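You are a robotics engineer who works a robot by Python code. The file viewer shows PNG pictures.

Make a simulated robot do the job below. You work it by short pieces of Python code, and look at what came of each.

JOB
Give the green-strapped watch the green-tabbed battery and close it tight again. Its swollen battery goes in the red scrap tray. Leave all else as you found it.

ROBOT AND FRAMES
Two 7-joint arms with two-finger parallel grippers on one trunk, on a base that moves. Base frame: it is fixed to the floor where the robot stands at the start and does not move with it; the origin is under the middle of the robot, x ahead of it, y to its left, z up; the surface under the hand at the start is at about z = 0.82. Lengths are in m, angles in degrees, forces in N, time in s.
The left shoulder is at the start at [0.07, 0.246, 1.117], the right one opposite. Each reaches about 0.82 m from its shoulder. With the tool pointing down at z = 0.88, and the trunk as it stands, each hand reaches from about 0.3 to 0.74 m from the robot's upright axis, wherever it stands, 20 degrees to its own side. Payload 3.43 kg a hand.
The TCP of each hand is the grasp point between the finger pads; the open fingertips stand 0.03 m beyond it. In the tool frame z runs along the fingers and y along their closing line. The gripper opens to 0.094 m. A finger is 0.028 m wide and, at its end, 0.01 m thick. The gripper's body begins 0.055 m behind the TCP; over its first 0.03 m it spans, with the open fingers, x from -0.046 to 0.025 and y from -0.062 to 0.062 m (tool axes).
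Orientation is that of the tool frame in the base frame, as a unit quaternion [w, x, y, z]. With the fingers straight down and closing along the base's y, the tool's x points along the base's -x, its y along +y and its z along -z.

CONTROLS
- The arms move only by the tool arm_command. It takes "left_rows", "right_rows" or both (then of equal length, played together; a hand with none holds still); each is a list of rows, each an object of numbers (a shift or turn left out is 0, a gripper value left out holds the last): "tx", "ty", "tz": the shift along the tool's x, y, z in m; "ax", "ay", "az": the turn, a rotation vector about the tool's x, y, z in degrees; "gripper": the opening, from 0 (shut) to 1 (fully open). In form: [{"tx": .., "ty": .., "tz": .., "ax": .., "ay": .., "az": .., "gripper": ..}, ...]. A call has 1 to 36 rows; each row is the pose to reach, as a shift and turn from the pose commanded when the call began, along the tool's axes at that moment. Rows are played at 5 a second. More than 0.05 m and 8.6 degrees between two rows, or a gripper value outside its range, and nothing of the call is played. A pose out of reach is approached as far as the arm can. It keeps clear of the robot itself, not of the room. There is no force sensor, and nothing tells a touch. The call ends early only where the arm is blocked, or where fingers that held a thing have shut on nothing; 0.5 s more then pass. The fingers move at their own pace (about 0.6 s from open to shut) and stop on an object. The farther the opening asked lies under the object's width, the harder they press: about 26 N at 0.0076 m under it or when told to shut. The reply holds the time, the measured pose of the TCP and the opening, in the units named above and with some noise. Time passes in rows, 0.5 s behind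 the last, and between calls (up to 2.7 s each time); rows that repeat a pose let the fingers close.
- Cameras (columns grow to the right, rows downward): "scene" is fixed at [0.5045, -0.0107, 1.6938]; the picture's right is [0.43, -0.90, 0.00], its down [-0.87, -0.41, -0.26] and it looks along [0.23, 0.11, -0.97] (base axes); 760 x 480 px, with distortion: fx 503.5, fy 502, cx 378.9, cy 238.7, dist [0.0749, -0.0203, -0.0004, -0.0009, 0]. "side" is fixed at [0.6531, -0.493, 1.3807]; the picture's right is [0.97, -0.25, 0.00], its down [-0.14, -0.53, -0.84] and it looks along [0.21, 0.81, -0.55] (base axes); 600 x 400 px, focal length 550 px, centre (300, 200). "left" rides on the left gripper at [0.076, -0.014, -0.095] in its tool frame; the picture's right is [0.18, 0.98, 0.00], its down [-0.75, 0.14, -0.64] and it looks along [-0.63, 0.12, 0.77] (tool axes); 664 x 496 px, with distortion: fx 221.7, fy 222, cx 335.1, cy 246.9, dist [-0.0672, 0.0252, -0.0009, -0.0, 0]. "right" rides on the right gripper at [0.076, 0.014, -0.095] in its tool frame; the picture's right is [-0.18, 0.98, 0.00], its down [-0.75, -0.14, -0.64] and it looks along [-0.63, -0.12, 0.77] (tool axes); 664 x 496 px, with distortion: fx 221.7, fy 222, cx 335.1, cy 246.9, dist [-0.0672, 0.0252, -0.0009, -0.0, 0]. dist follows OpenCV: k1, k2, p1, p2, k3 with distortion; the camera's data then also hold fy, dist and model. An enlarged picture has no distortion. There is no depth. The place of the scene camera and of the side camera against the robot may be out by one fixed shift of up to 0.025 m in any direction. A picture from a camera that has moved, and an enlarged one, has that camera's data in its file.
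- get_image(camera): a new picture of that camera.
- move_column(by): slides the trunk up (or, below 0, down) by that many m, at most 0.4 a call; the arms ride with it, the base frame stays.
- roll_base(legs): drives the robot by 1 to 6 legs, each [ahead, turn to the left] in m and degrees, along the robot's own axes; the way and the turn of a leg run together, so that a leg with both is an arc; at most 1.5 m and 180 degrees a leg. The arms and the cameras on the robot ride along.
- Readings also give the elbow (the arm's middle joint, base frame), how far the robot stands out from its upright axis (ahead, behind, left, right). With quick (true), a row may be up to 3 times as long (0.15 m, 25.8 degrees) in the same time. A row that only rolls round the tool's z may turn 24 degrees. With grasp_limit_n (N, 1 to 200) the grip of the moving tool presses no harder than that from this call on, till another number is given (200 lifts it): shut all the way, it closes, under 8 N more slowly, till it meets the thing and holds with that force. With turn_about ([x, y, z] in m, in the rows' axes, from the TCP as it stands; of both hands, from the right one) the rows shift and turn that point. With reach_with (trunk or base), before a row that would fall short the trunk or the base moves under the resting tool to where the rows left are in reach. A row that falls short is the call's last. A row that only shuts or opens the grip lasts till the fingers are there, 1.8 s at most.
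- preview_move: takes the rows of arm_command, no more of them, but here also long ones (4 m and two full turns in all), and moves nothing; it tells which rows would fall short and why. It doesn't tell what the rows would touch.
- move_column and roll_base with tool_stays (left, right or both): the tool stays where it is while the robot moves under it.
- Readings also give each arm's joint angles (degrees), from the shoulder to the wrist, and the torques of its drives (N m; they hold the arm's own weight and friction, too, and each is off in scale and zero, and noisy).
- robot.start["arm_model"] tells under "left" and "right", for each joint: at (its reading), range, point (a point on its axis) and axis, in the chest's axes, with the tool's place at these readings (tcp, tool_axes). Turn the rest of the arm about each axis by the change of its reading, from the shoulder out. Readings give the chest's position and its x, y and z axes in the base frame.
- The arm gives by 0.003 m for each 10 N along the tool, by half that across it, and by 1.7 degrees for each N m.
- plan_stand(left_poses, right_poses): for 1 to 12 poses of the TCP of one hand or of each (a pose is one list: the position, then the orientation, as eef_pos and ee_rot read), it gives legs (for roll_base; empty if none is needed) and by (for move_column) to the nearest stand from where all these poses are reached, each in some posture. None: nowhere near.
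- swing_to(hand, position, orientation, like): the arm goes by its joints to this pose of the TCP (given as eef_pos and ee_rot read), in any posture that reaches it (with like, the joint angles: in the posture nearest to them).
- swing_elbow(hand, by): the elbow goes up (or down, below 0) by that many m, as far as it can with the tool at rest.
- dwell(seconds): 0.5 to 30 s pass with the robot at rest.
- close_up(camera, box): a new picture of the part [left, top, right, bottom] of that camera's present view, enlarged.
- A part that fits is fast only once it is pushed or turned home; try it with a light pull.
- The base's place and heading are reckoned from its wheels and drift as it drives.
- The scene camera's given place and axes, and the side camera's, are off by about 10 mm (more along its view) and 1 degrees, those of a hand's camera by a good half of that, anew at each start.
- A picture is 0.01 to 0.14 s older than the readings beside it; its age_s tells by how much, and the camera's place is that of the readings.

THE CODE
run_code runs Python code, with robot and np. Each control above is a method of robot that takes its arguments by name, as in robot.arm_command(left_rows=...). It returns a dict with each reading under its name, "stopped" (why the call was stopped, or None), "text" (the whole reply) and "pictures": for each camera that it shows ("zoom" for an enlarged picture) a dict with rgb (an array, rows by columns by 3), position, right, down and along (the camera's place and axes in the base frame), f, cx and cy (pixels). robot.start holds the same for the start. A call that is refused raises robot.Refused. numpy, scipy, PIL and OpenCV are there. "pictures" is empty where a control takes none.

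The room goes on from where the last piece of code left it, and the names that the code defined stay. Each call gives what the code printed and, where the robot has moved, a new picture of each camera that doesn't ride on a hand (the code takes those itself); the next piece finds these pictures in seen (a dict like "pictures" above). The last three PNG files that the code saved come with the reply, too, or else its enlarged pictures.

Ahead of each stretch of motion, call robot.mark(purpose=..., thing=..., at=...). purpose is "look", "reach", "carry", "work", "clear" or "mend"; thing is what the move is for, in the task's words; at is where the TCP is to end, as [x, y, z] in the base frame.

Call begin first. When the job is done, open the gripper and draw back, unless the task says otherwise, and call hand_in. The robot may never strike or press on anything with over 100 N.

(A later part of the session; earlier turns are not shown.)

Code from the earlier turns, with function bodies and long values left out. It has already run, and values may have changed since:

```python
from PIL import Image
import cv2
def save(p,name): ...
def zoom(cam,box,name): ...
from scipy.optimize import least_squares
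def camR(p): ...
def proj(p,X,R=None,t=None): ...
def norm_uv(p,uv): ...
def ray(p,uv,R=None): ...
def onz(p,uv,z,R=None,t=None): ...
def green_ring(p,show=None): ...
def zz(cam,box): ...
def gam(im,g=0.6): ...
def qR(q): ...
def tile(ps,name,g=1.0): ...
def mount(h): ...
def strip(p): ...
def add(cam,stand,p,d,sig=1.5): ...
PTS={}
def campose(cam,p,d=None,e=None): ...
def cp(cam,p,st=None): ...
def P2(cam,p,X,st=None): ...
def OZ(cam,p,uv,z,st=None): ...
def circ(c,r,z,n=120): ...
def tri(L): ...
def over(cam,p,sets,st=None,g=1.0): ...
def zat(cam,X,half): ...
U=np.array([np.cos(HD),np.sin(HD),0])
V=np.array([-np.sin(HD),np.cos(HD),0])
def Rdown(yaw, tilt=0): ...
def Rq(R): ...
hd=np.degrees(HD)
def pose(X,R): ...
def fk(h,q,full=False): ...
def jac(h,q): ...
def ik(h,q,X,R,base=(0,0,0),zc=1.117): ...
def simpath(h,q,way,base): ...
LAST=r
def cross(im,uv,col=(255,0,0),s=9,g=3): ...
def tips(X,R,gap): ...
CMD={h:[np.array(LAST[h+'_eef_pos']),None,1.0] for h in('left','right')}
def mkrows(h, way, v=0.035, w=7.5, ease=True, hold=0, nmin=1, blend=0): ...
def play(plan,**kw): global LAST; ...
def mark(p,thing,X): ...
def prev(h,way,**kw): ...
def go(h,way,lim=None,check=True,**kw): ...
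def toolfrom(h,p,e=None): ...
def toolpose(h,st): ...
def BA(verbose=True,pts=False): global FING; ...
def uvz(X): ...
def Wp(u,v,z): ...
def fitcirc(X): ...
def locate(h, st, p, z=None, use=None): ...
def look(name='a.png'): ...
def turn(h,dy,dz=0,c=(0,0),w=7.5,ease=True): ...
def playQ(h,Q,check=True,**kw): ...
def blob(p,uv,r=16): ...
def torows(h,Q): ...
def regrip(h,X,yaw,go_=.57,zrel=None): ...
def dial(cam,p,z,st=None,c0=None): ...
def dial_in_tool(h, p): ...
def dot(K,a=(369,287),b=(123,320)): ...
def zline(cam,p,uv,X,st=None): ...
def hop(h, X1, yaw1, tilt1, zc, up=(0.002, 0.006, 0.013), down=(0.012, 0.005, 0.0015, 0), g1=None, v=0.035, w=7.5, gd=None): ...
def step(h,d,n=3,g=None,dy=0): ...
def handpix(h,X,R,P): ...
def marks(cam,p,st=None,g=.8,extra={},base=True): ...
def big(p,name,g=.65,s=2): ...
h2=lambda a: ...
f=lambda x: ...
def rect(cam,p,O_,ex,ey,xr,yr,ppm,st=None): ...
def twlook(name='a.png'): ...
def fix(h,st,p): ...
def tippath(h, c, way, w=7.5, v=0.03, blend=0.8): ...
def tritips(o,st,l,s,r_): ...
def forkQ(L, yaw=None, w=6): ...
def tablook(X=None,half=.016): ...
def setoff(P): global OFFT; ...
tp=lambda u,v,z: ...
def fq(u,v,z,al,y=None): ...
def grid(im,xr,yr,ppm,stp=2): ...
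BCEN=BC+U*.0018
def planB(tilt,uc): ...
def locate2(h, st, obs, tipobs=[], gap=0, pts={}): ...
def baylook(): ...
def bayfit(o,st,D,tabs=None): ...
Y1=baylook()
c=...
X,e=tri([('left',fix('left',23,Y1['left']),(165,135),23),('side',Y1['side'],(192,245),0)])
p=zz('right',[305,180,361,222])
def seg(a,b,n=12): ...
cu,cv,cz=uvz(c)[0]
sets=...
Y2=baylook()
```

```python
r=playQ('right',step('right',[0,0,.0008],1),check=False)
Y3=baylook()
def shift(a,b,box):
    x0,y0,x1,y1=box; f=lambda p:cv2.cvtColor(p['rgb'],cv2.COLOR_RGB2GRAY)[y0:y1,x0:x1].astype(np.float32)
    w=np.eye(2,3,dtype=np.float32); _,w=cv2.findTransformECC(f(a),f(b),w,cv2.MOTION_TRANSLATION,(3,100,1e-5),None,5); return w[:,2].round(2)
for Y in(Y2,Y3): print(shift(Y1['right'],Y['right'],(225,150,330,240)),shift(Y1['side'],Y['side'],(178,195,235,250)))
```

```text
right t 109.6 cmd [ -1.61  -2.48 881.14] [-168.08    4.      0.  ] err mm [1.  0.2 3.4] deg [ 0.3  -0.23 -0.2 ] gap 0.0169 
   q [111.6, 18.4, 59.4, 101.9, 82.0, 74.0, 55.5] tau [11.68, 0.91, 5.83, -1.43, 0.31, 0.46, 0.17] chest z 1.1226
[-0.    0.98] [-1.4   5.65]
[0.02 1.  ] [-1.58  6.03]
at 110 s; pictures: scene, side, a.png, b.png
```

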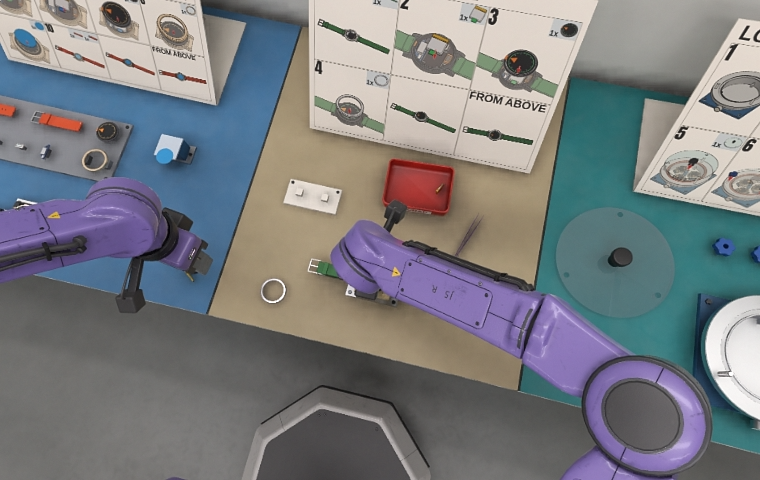

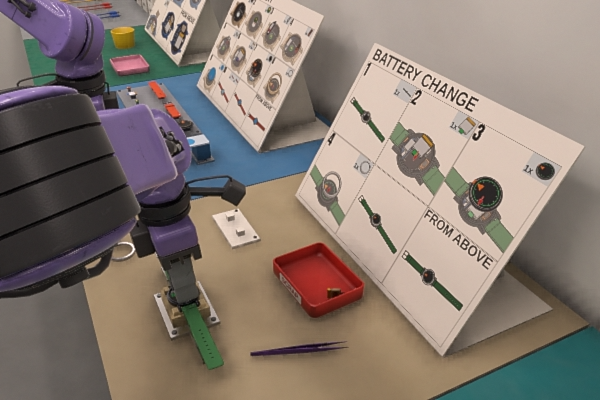

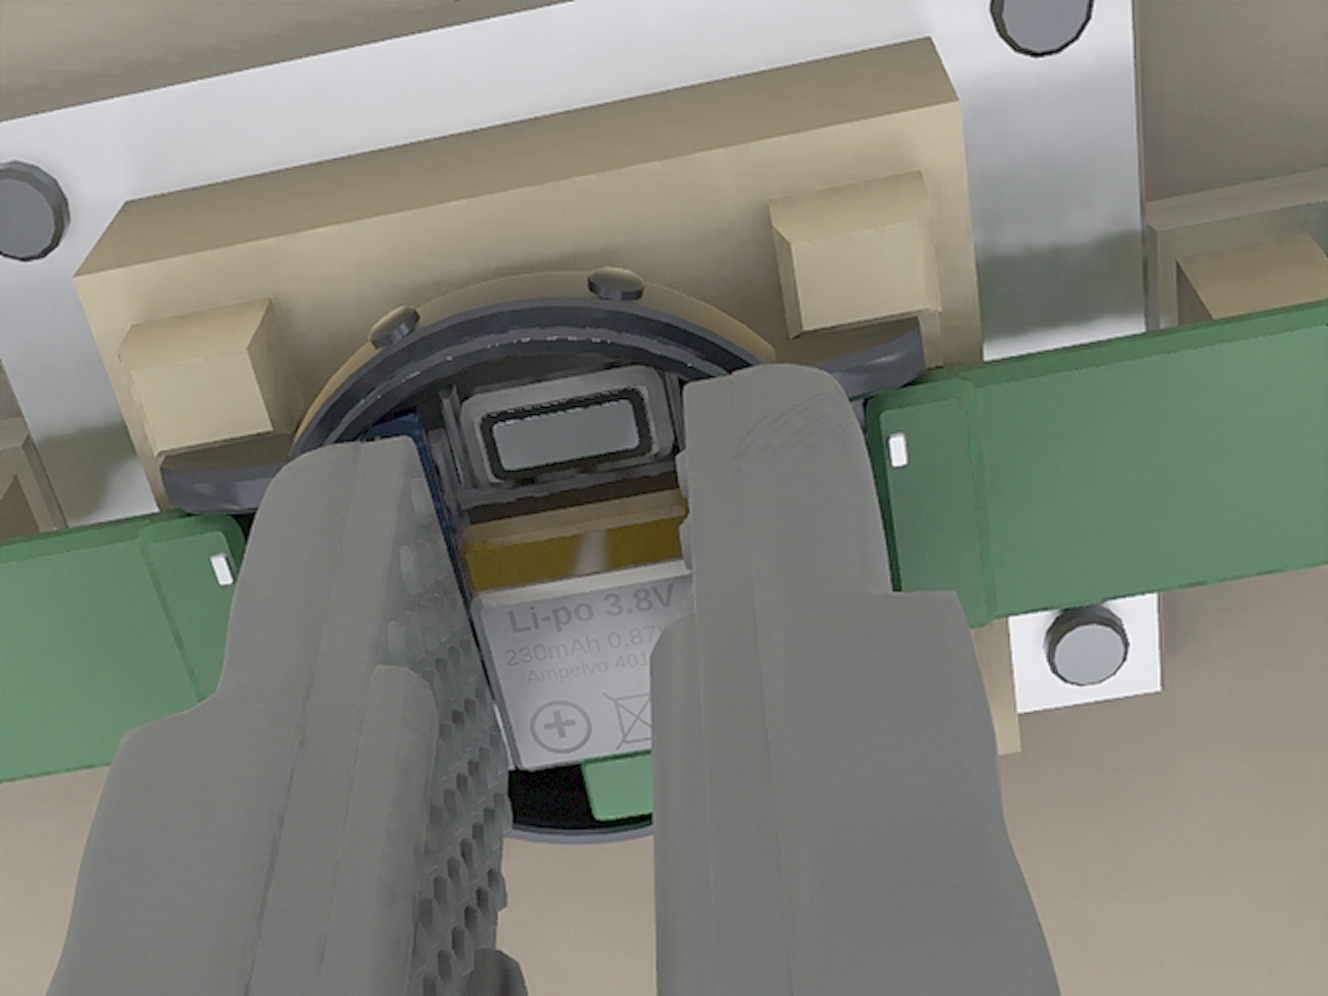

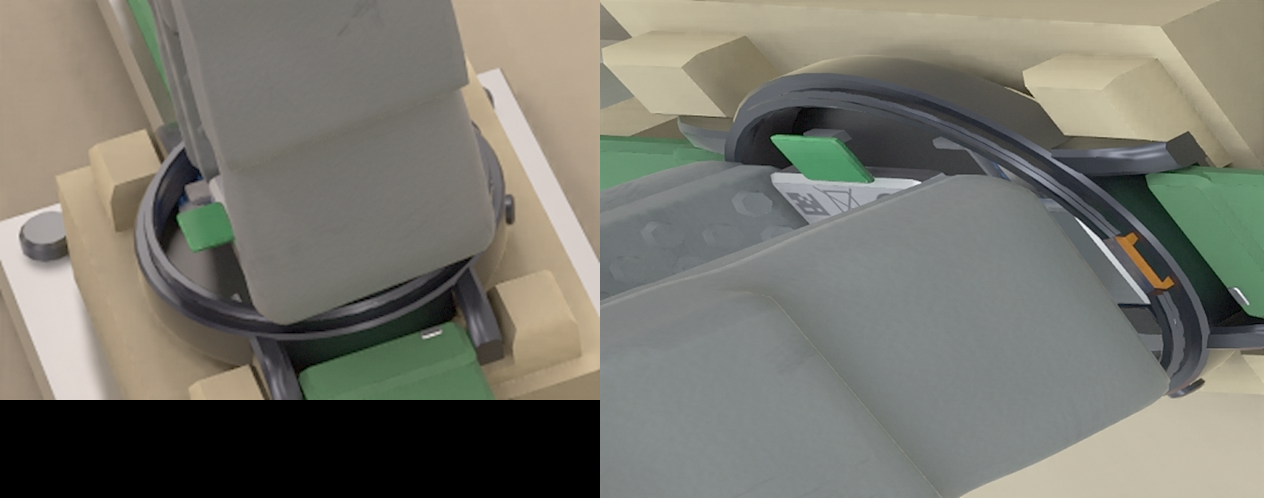

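```python
Y3=baylook(); print(shift(Y1['right'],Y3['right'],(225,150,330,240)),shift(Y1['side'],Y3['side'],(178,195,235,250)))
print(LAST['text'])
```

```text
[0.03 1.01] [-1.57  6.02]
clock: 109.6
left_eef_pos: [0.5441, 0.3554, 0.944]
left_ee_rot: [0.0, -0.037, 0.999, -0.001]
left_finger_gap: 0.0344
left_joint angles: [151.6, 47.1, 22.3, 124.3, -44.0, -70.6, 57.7]
left_joint torques: [12.23, -4.1, 8.04, -3.1, 0.11, 0.05, -0.03]
left_elbow: [0.2811, 0.5011, 1.2896]
right_eef_pos: [0.6487, 0.0887, 0.8845]
right_ee_rot: [-0.006, 0.994, 0.102, 0.037]
right_finger_gap: 0.0169
right_joint angles: [111.6, 18.4, 59.4, 101.9, 82.0, 74.0, 55.5]
right_joint torques: [11.68, 0.91, 5.83, -1.43, 0.31, 0.46, 0.17]
right_elbow: [0.5858, -0.2165, 1.2131]
right joints allow a turn about the tool's z of: [120.0, -220.0]
trunk travel left (down, up): [-0.701, 0.139]
robot x, y, heading: [0.1883, 0.02, 11.9]
stands out: [0.559, 0.272, 0.531, 0.383]
chest position: [0.1899, 0.0194, 1.1226]
chest axes: [[0.978, 0.2087, 0.0], [-0.2087, 0.978, -0.0001], [0.0, 0.0001, 1.0]]
at 110 s; pictures: a.png, b.png
```

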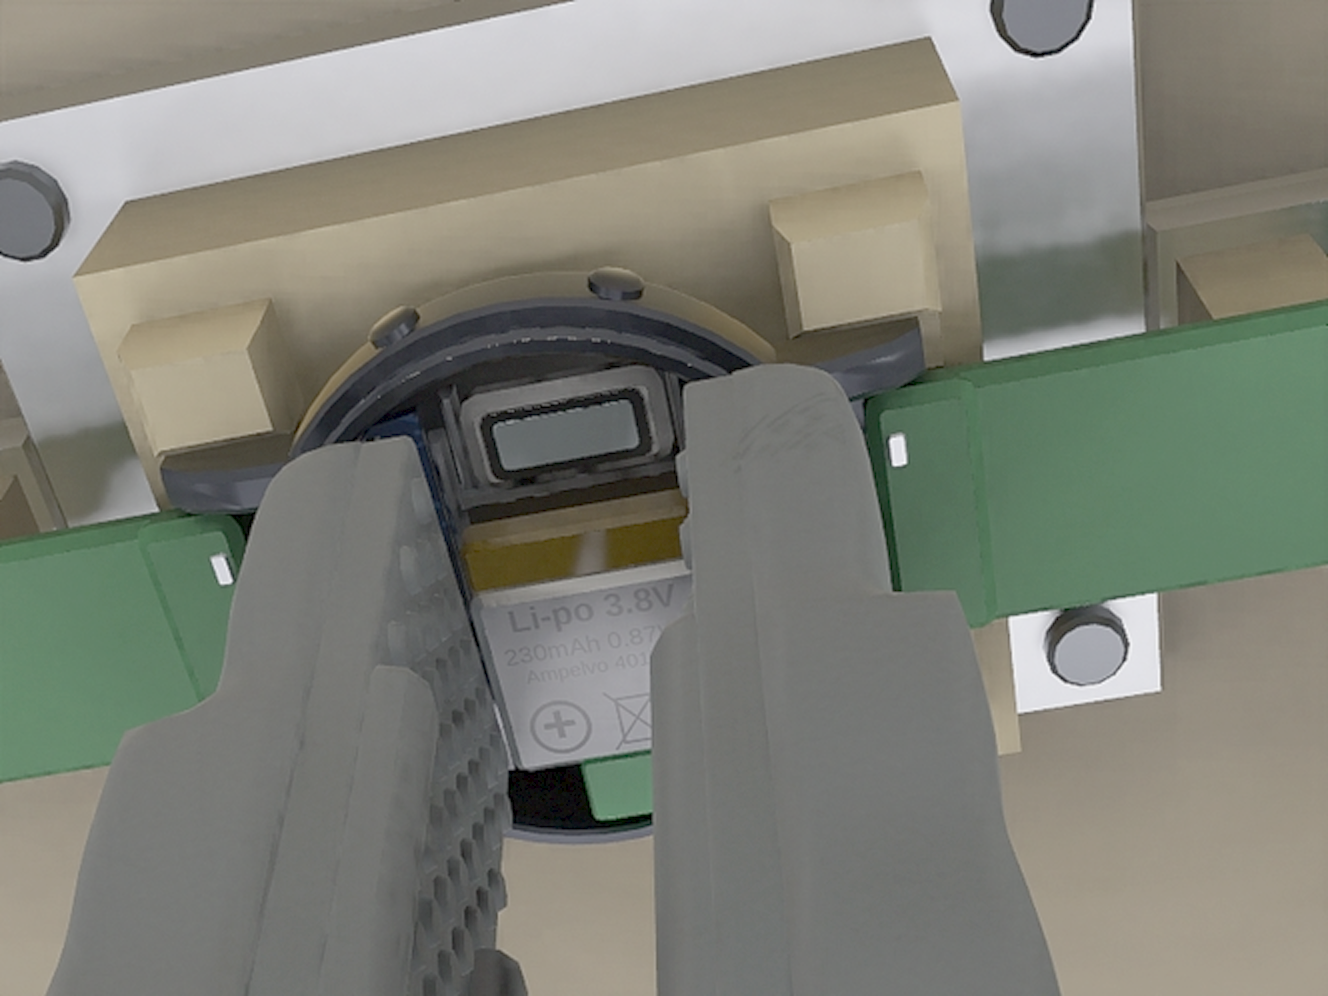

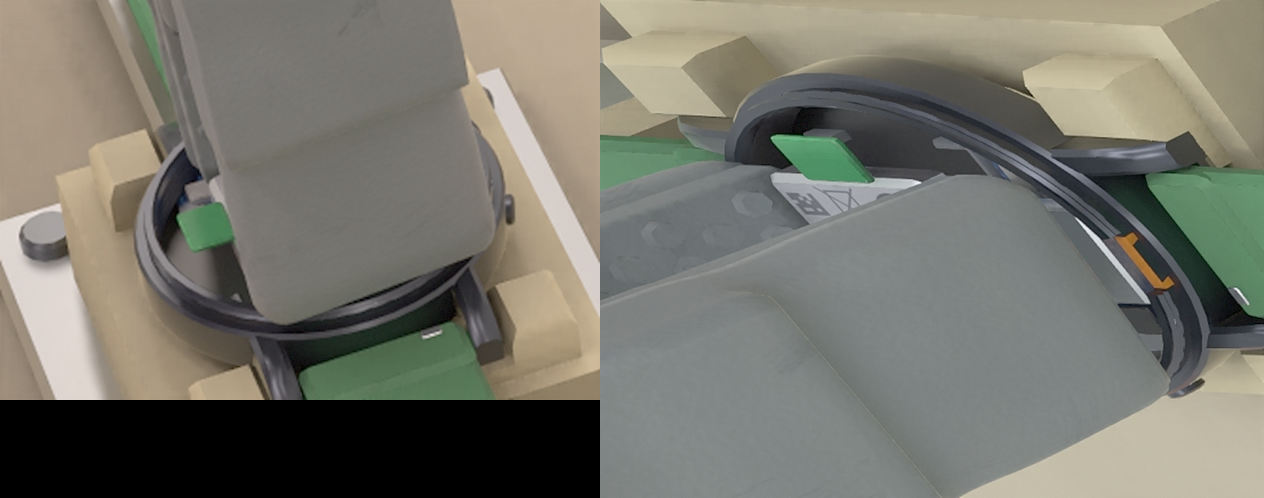

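```python
r=robot.dwell(seconds=.5); print(r['clock'],r['right_joint torques'])
Y3=baylook(); print(shift(Y1['right'],Y3['right'],(225,150,330,240)),shift(Y1['side'],Y3['side'],(178,195,235,250)))
def delta(Y):
    a=shift(Y1['right'],Y['right'],(225,150,330,240)); b=shift(Y1['side'],Y['side'],(178,195,235,250)); sp=PTS['spk']; tb=Wp(-.014,-.0025,.8548)
    f=lambda d:np.r_[(P2('right',Y1['right'],sp-d,24)-P2('right',Y1['right'],sp,24))[0]-a,(P2('side',Y1['side'],tb+d)-P2('side',Y1['side'],tb))[0]-b]
    s=least_squares(f,np.zeros(3),x_scale=.001); return uvz(c+s.x),s.fun.round(2)
print(delta(Y2),delta(Y3))
```

```text
110.1 [12.36, 1.15, 5.39, -2.05, 0.33, 0.46, 0.06]
[0.03 1.02] [-1.65  6.07]
(array([[ -1.93,  -2.86, 853.75]]), array([ 0.03, -0.08,  0.07,  0.03])) (array([[ -1.96,  -2.85, 853.67]]), array([ 0.05, -0.13,  0.11,  0.05]))
at 110 s; pictures: scene, side, a.png, b.png
```

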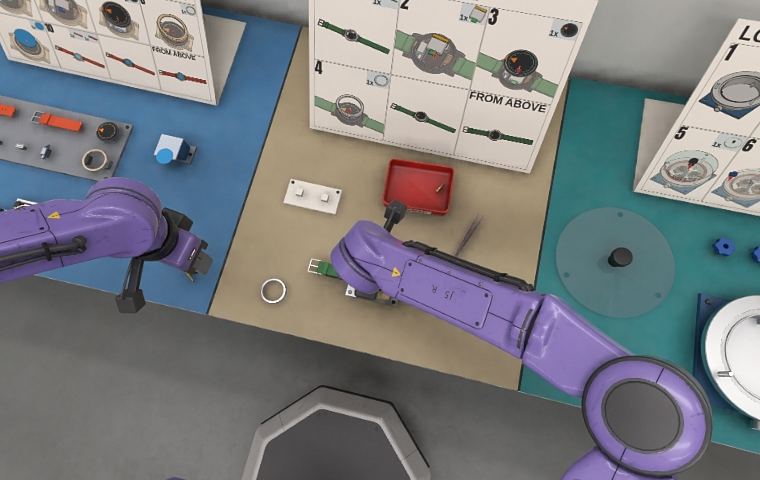

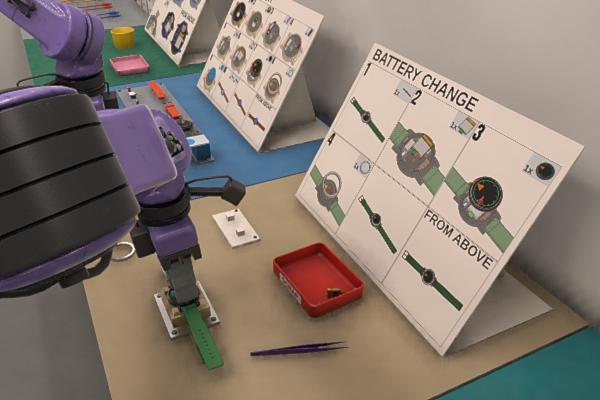

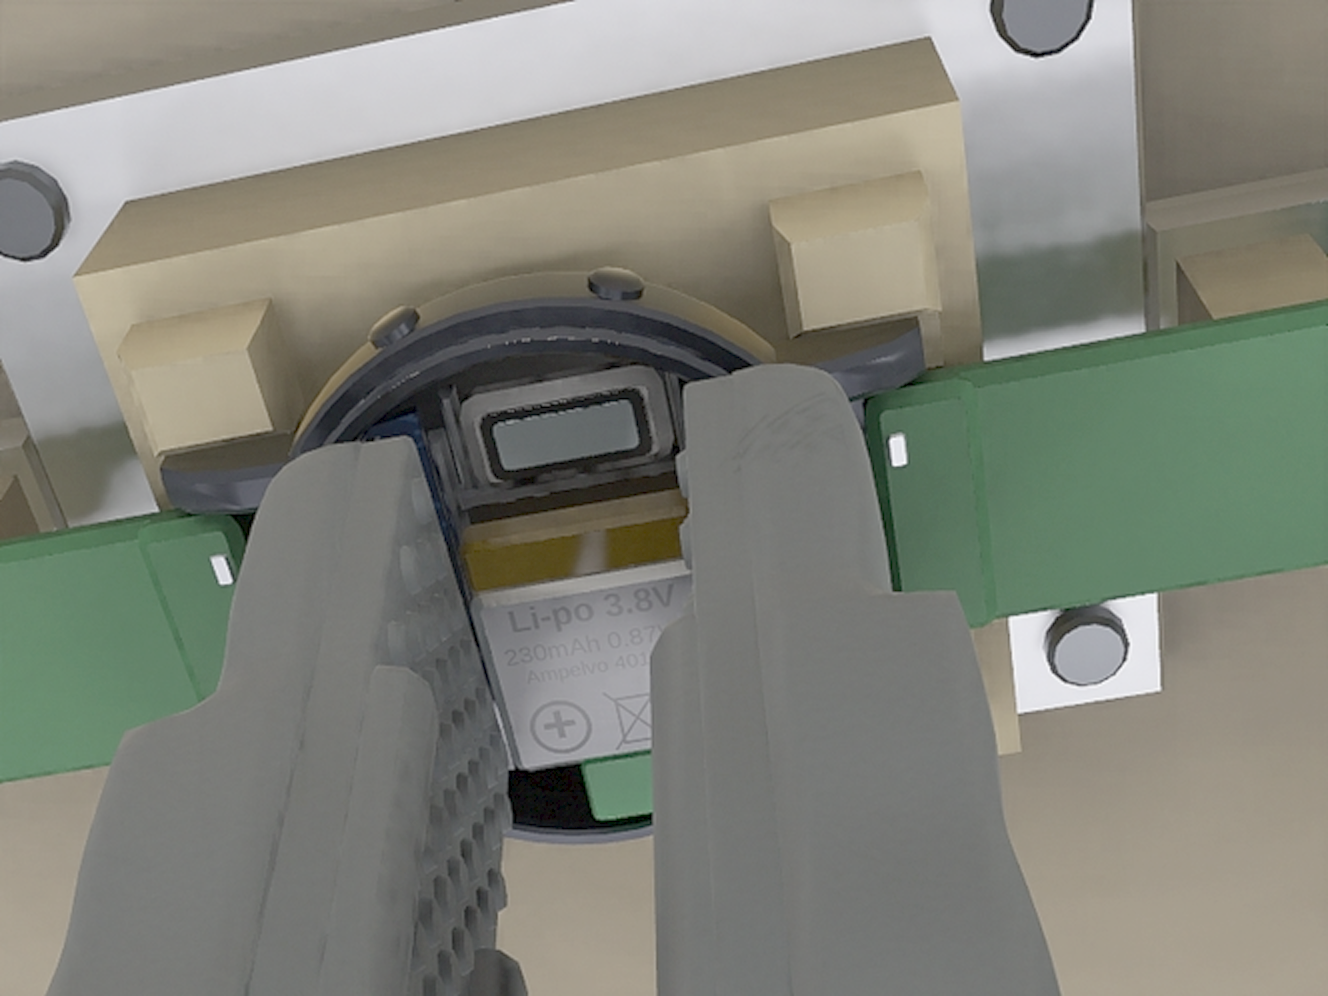

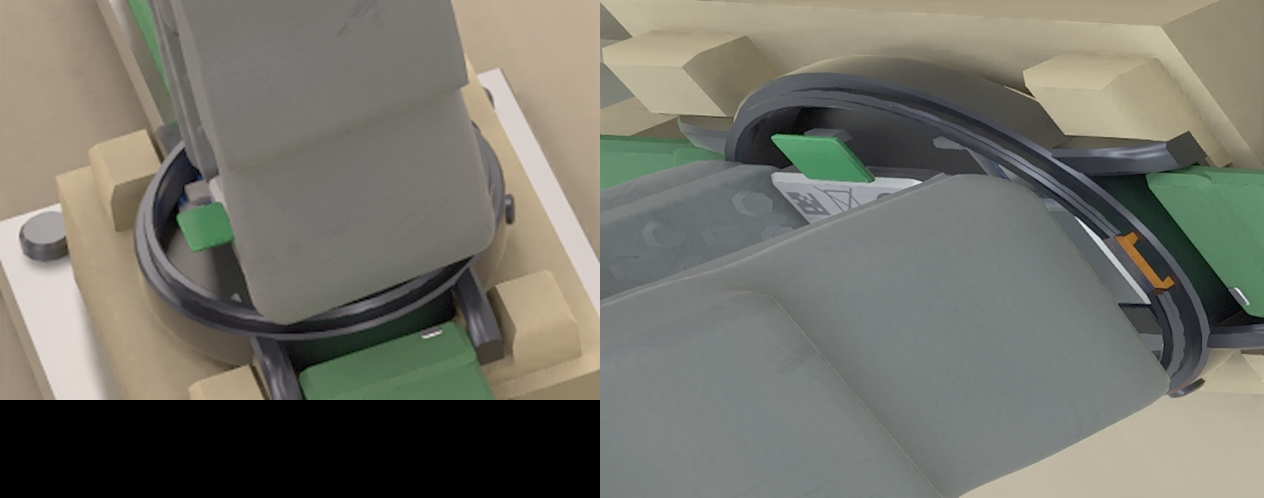

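```python
Q=step('right',[0,0,.0007],1); r=playQ('right',np.vstack([Q,Q,Q]),check=False)
Y4=baylook(); print(delta(Y4))
```

```text
right t 110.8 cmd [ -1.61  -2.48 881.84] [-168.08    4.      0.  ] err mm [0.9 0.1 2.8] deg [ 0.19 -0.24 -0.2 ] gap 0.0168 
   q [111.7, 18.4, 59.4, 102.0, 82.0, 74.0, 55.6] tau [12.77, 1.42, 6.05, -1.71, 0.31, 0.44, 0.17] chest z 1.1226
(array([[ -1.97,  -2.87, 853.8 ]]), array([ 0.13, -0.37,  0.32,  0.13]))
at 111 s; pictures: scene, side, a.png, b.png
```

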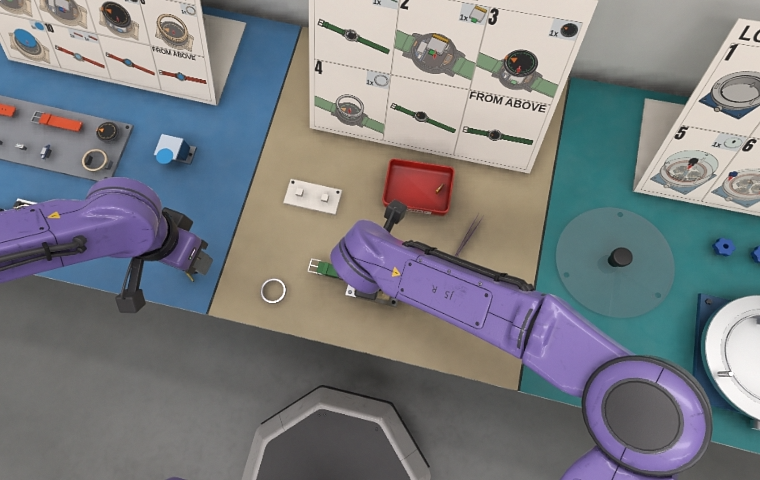

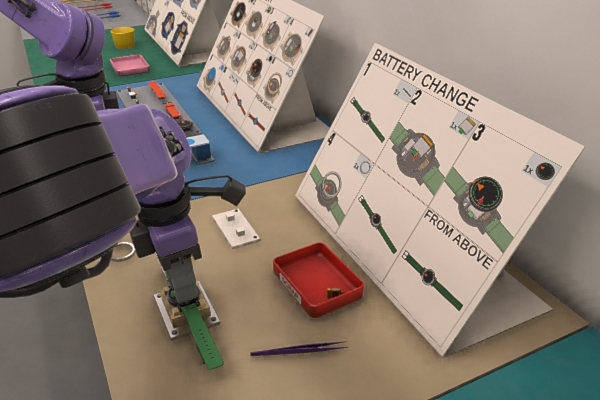

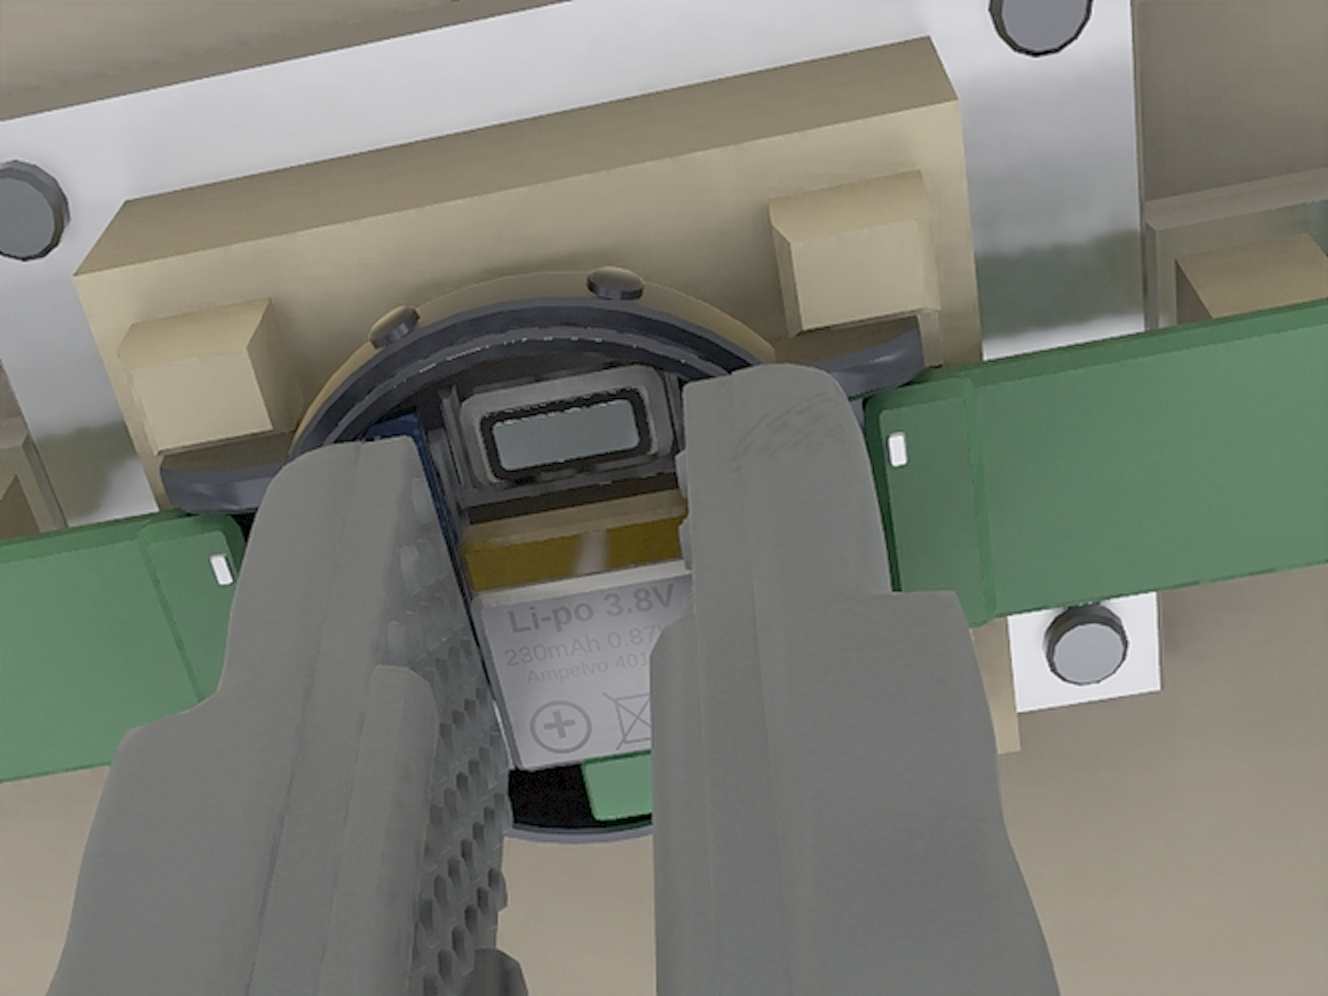

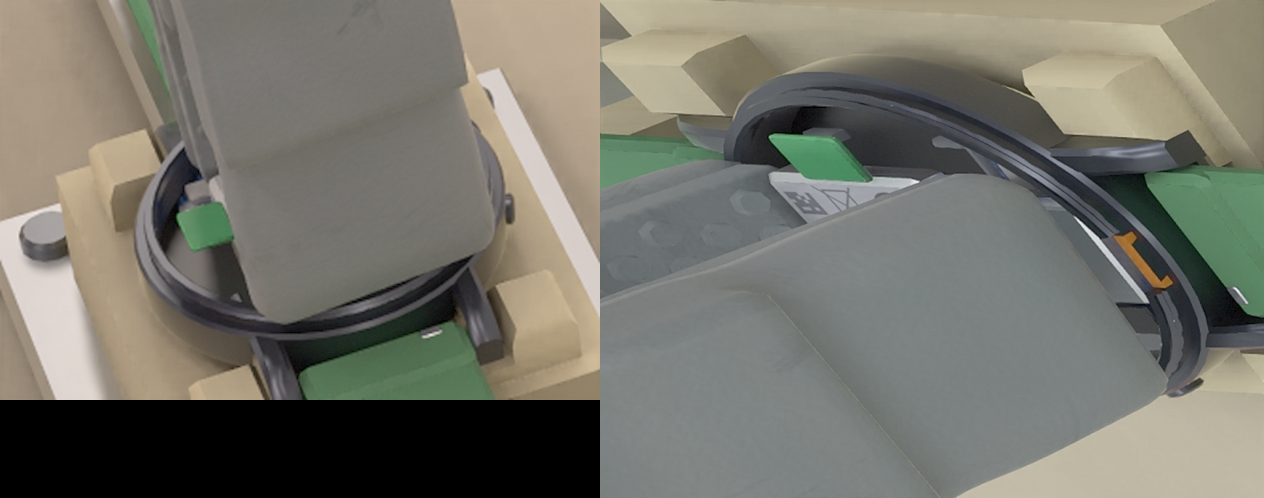

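```python
mark('clear','green-tabbed battery',CMD['right'][0])
r=playQ('right',step('right',[0,0,0],1,g=.24),check=False)
Y5=baylook()
```

```text
right t 111.4 cmd [ -1.61  -2.48 881.84] [-168.08    4.      0.24] err mm [0.6 0.2 1.9] deg [ 0.19 -0.24 -0.2 ] gap 0.0226 
   q [111.7, 18.4, 59.4, 102.1, 82.0, 74.1, 55.7] tau [13.72, 0.93, 5.87, -2.26, 0.15, 0.45, 0.15] chest z 1.1226
at 111 s; pictures: scene, side, a.png, b.png
```

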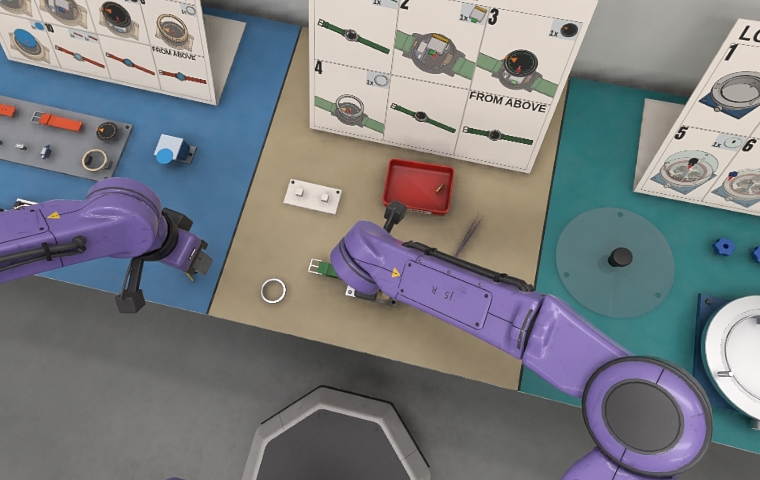

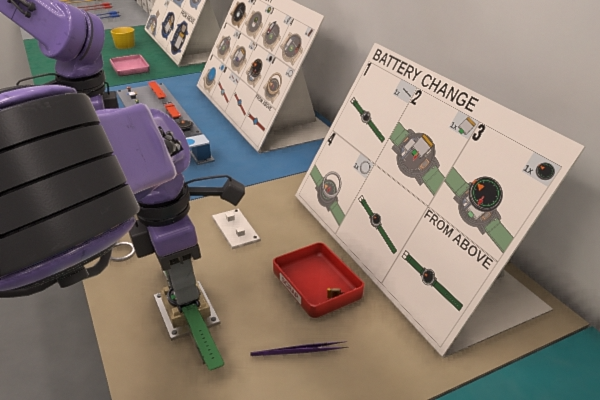

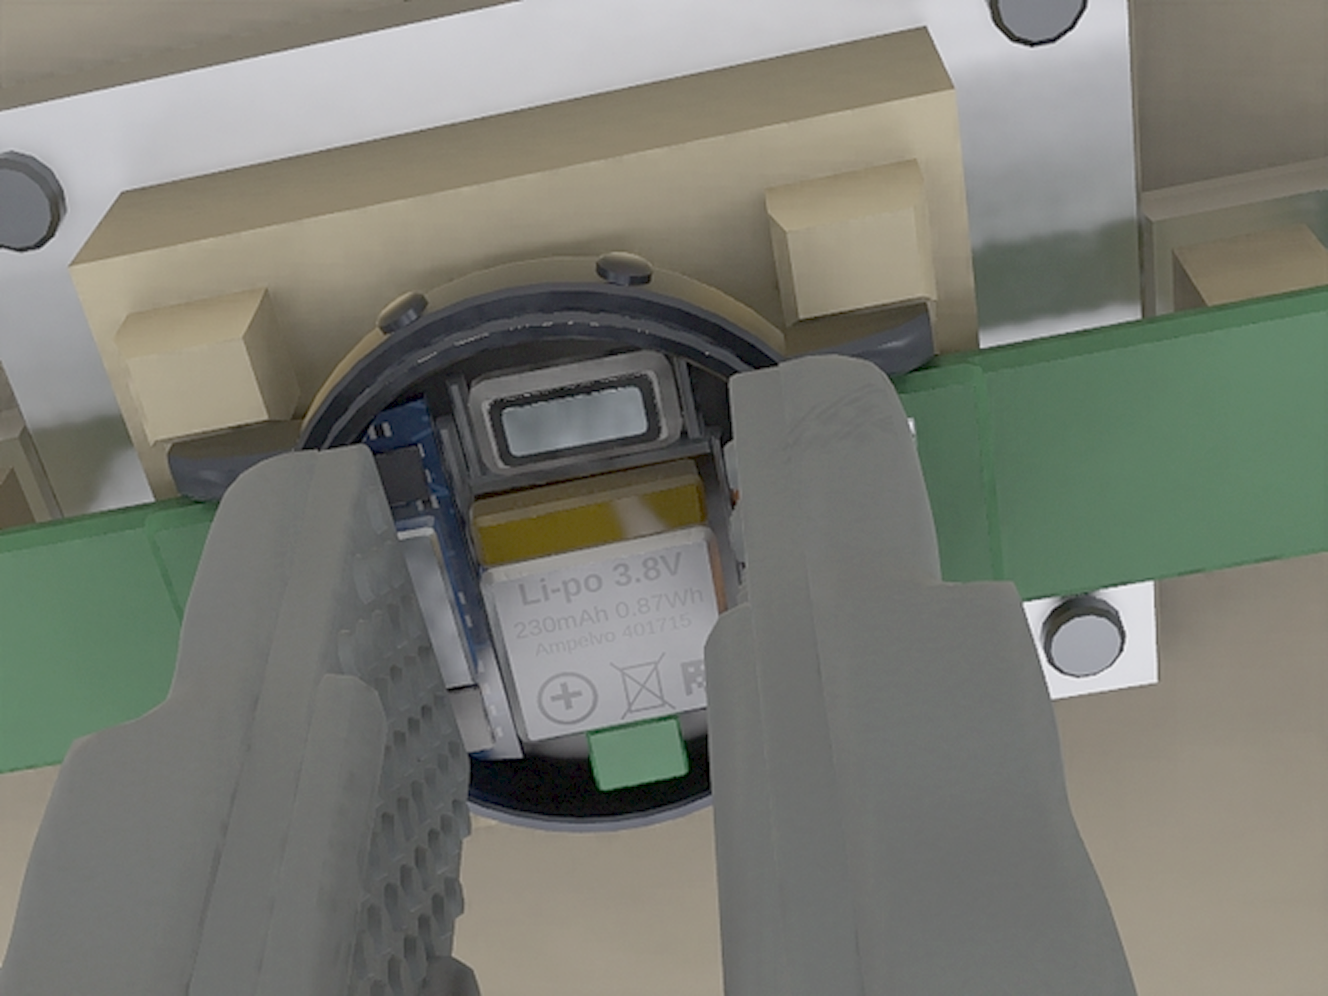

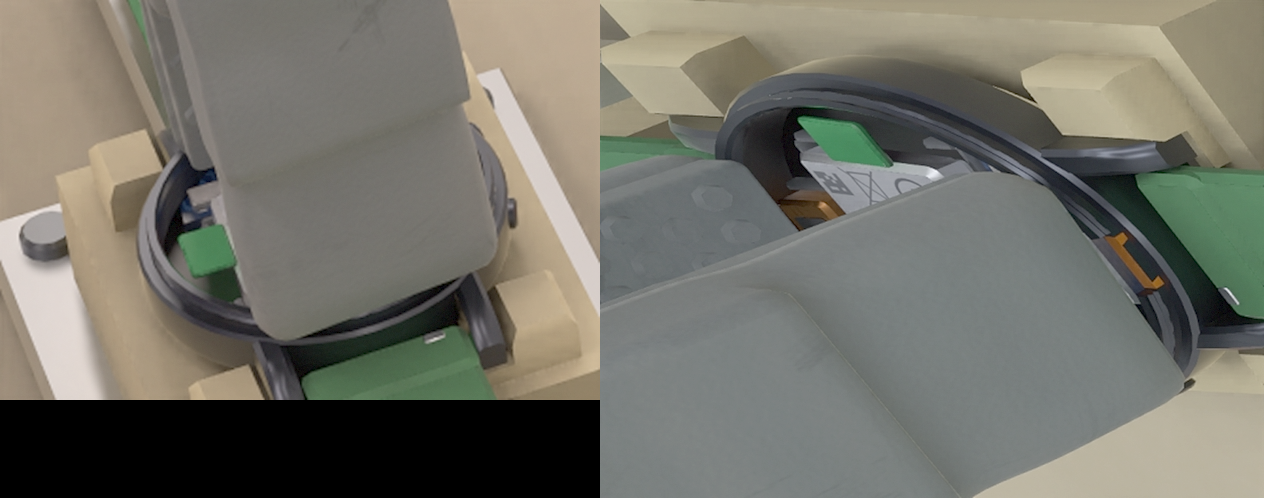

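```python
Xt,Rt,_=bayfit(Y5,25,dict(FL=(14,204),FR=(1037,2),NR=(1085,643),bFL=(71,266),bFR=(954,89),spk=(575,422)))
locate('left',25,Y5['left'],use=dict(bNL=(562,24)))
for n,a,b,c_ in[('tabR',(689,774),(194,276),(196,116)),('tabL',(601,792),(178,235),(263,121))]:
    print(n,[uvz(x) if i==0 else x for i,x in enumerate(tri([('right',Y5['right'],h2(a),25),('side',Y5['side'],b,0),('left',Y5['left'],c_,25)]))])
print('plus',uvz(tri([('right',Y5['right'],h2((566,696)),25),('left',Y5['left'],(315,190),25)])[0]),'bin',uvz(tri([('right',Y5['right'],h2((643,686)),25),('left',Y5['left'],(270,186),25)])[0]))
p=zz('right',[305,185,371,245]); im=grid(gam(rect('right',p,Wp(0,0,.8498),-V,U,(-12,18),(-20,18),22,25),.55),(-12,18),(-20,18),22); Image.fromarray(im).save('a.png')
```

```text
res [ 1.2  0.8  0.3 -3.4 -0.5  0.4 -0.1  0.8 -0.7  1.3 -0.  -0.4  1.3  0.7 -0.5 -0.8]
battery centre [[ -2.35  -3.15 854.72]] corner [[-11.53  -2.95 853.  ]] yaw 0.03310560628381852 spk [[ 12.77  -3.95 849.98]] [[ 12.72  -2.83 849.98]]
tabR [array([[-16.64,  -6.55, 850.63]]), [np.float64(0.08), np.float64(0.07), np.float64(0.03)]]
tabL [array([[-16.6 ,   0.6 , 850.96]]), [np.float64(0.31), np.float64(0.22), np.float64(0.24)]]
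plus [[ -7.97   0.88 851.29]] bin [[ -8.14  -4.71 850.96]]
at 111 s; pictures: a.png
```

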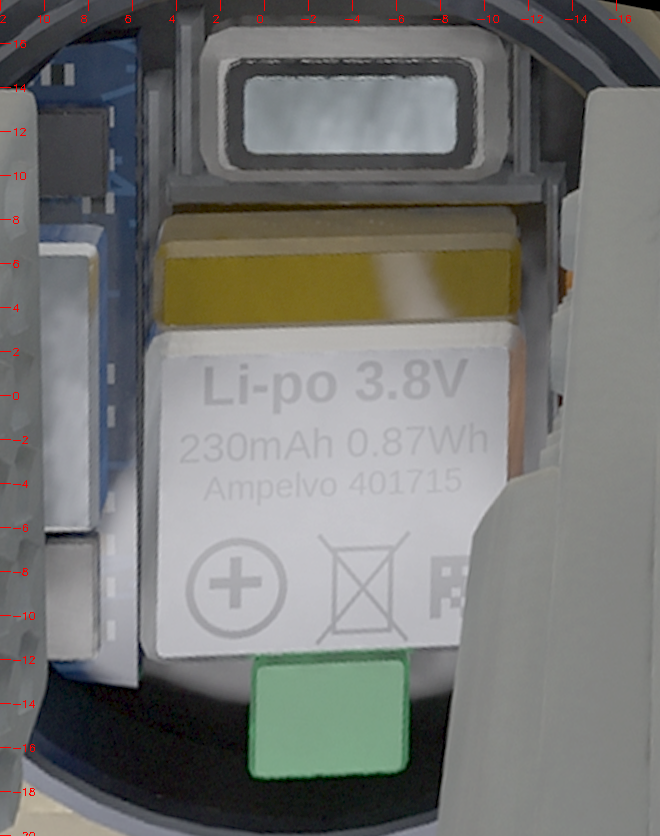

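```python
CORN=np.array([-.0138,0,.03]); Cn=Xt+Rt@CORN; OFFC=CMD['right'][0]+CMD['right'][1]@CORN-Cn; print(OFFC*1000)
def cq(u,v,z,t,g=0): return np.r_[Wp(u/1000,v/1000,z/1000)+OFFC-Rdown(hd-180,t)@CORN,hd-180,t,g]
Q=np.array([cq(-11.5,-3,856,4,.24),cq(-9.5,-3,859,8,.24),cq(-6.5,-2.8,859,13,.24),cq(-4,-2.6,857,17,0),cq(-3.2,-2.5,854.5,18),cq(-3.2,-2.5,853,18),cq(-3.2,-2.5,852.6,18)])
mark('work','press the green-tabbed battery home',Q[-1,:3]-[0,0,.003])
r=playQ('right',Q)
Y6=baylook()
```

```text
[-1.81659489  0.09989048 -2.05504701]
right t 113.4 cmd [ -1.1   -2.03 883.34] [-168.08   18.      0.  ] err mm [-0.6  0.   2.1] deg [ 0.24 -0.14 -0.14] gap 0.0001 
   q [115.8, 18.0, 56.3, 111.4, 66.3, 68.2, 74.3] tau [13.95, 1.31, 5.99, -2.92, -0.41, 0.33, 0.2] chest z 1.1226
at 113 s; pictures: scene, side, a.png, b.png
```

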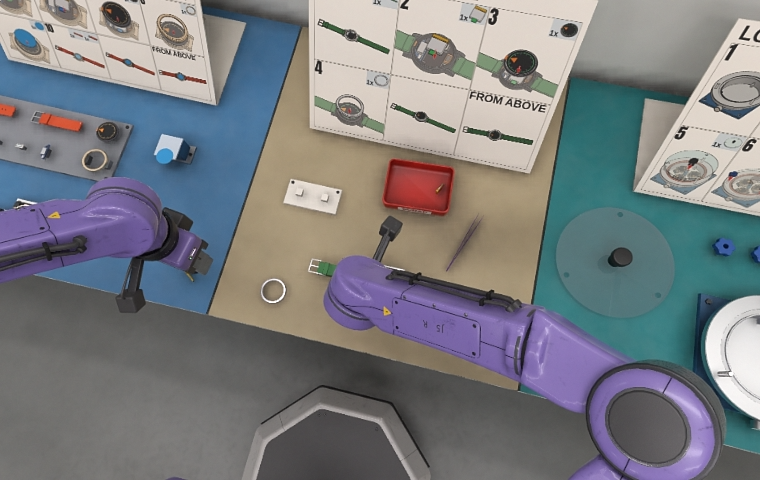

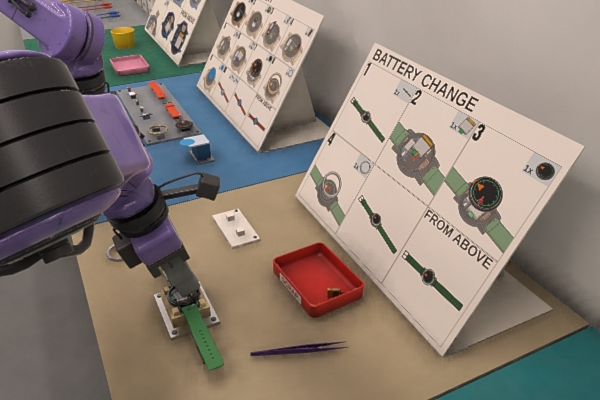

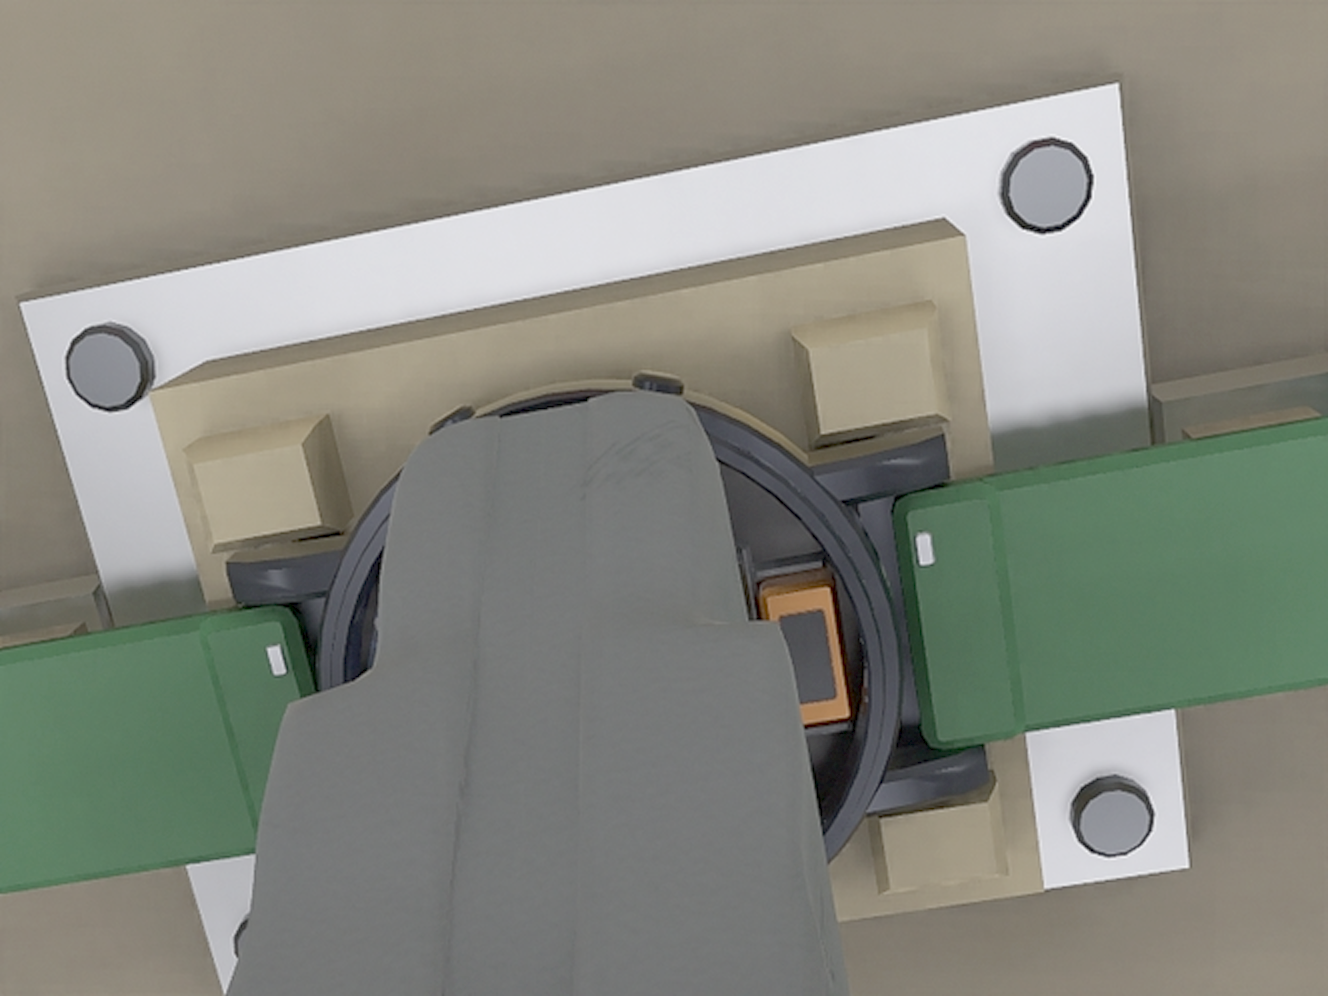

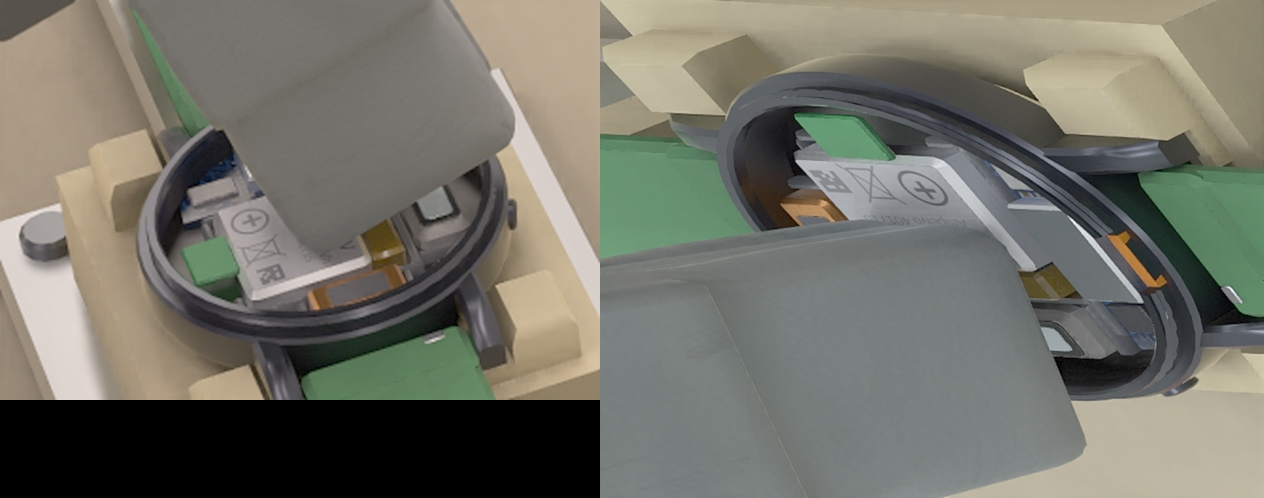

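```python
Xt,Rt=locate2('right',26,[(Y6['right'],{k:h2(v) for k,v in dict(FL=(106,367),FR=(1048,186),NR=(1114,819),bFL=(150,393),bFR=(965,235),bNR=(1043,890)).items()})])
Cn=Xt+Rt@CORN; print('corner',uvz(Cn))
locate('left',26,Y6['left'],use=dict(bNL=(563,23)))
for n,b,c_ in[('tabR',(198,286),(194,113)),('tabL',(183,249),(262,116)),('plus',(249,220),(322,188)),('bin',(262,251),(272,184))]:
    X,e=tri([('side',Y6['side'],b,0),('left',Y6['left'],c_,26)]); print(n,uvz(X),e)
X,e=tri([('side',Y6['side'],(433,338),0),('left',Y6['left'],(631,295),26)]); print(uvz(OZ('side',Y6['side'],(434,204),.85)))
```

```text
res [ 1.   0.7 -0.5 -1.5 -0.1  0.3 -0.2 -0.1 -0.3  0.4  0.2  0.1 -0.  -0.1  0.6  0.3  0.3 -0.7]
corner [[ -3.42  -2.47 851.65]]
tabR [[-16.57  -7.61 849.97]] [np.float64(0.03), np.float64(0.03)]
tabL [[-16.47  -0.44 849.8 ]] [np.float64(0.03), np.float64(0.03)]
plus [[ -8.02   0.26 850.5 ]] [np.float64(0.11), np.float64(0.11)]
bin [[ -8.09  -5.46 850.3 ]] [np.float64(0.1), np.float64(0.1)]
[[ 12.69  -6.44 850.  ]]
at 113 s; pictures: none, as the robot has not moved
```

```python
Q=step('right',-V*.0009+[0,0,-.0037],4); Q[:,:2]=Q[-1,:2]; Q=np.vstack([Q,Q[-1]])
r=playQ('right',Q,check=False)
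Y7=baylook()
print(shift(Y6['side'],Y7['side'],(180,235,270,295)),shift(Y6['side'],Y7['side'],(380,300,510,360)),r['chest axes'])
```

```text
right t 114.4 cmd [ -1.1   -2.93 879.64] [-168.08   18.      0.  ] err mm [ 0.4 -0.4  4.1] deg [ 0.28 -0.48 -0.15] gap 0.0001 
   q [115.6, 17.9, 56.1, 111.3, 66.0, 68.1, 74.5] tau [11.65, 1.3, 5.06, -2.05, 0.08, 0.18, 0.04] chest z 1.1228
[0.57 1.68] [0.2  0.67] [[0.978, 0.2086, 0.0006], [-0.2086, 0.978, 0.0], [-0.0006, -0.0001, 1.0]]
at 114 s; pictures: scene, side, a.png, b.png
```

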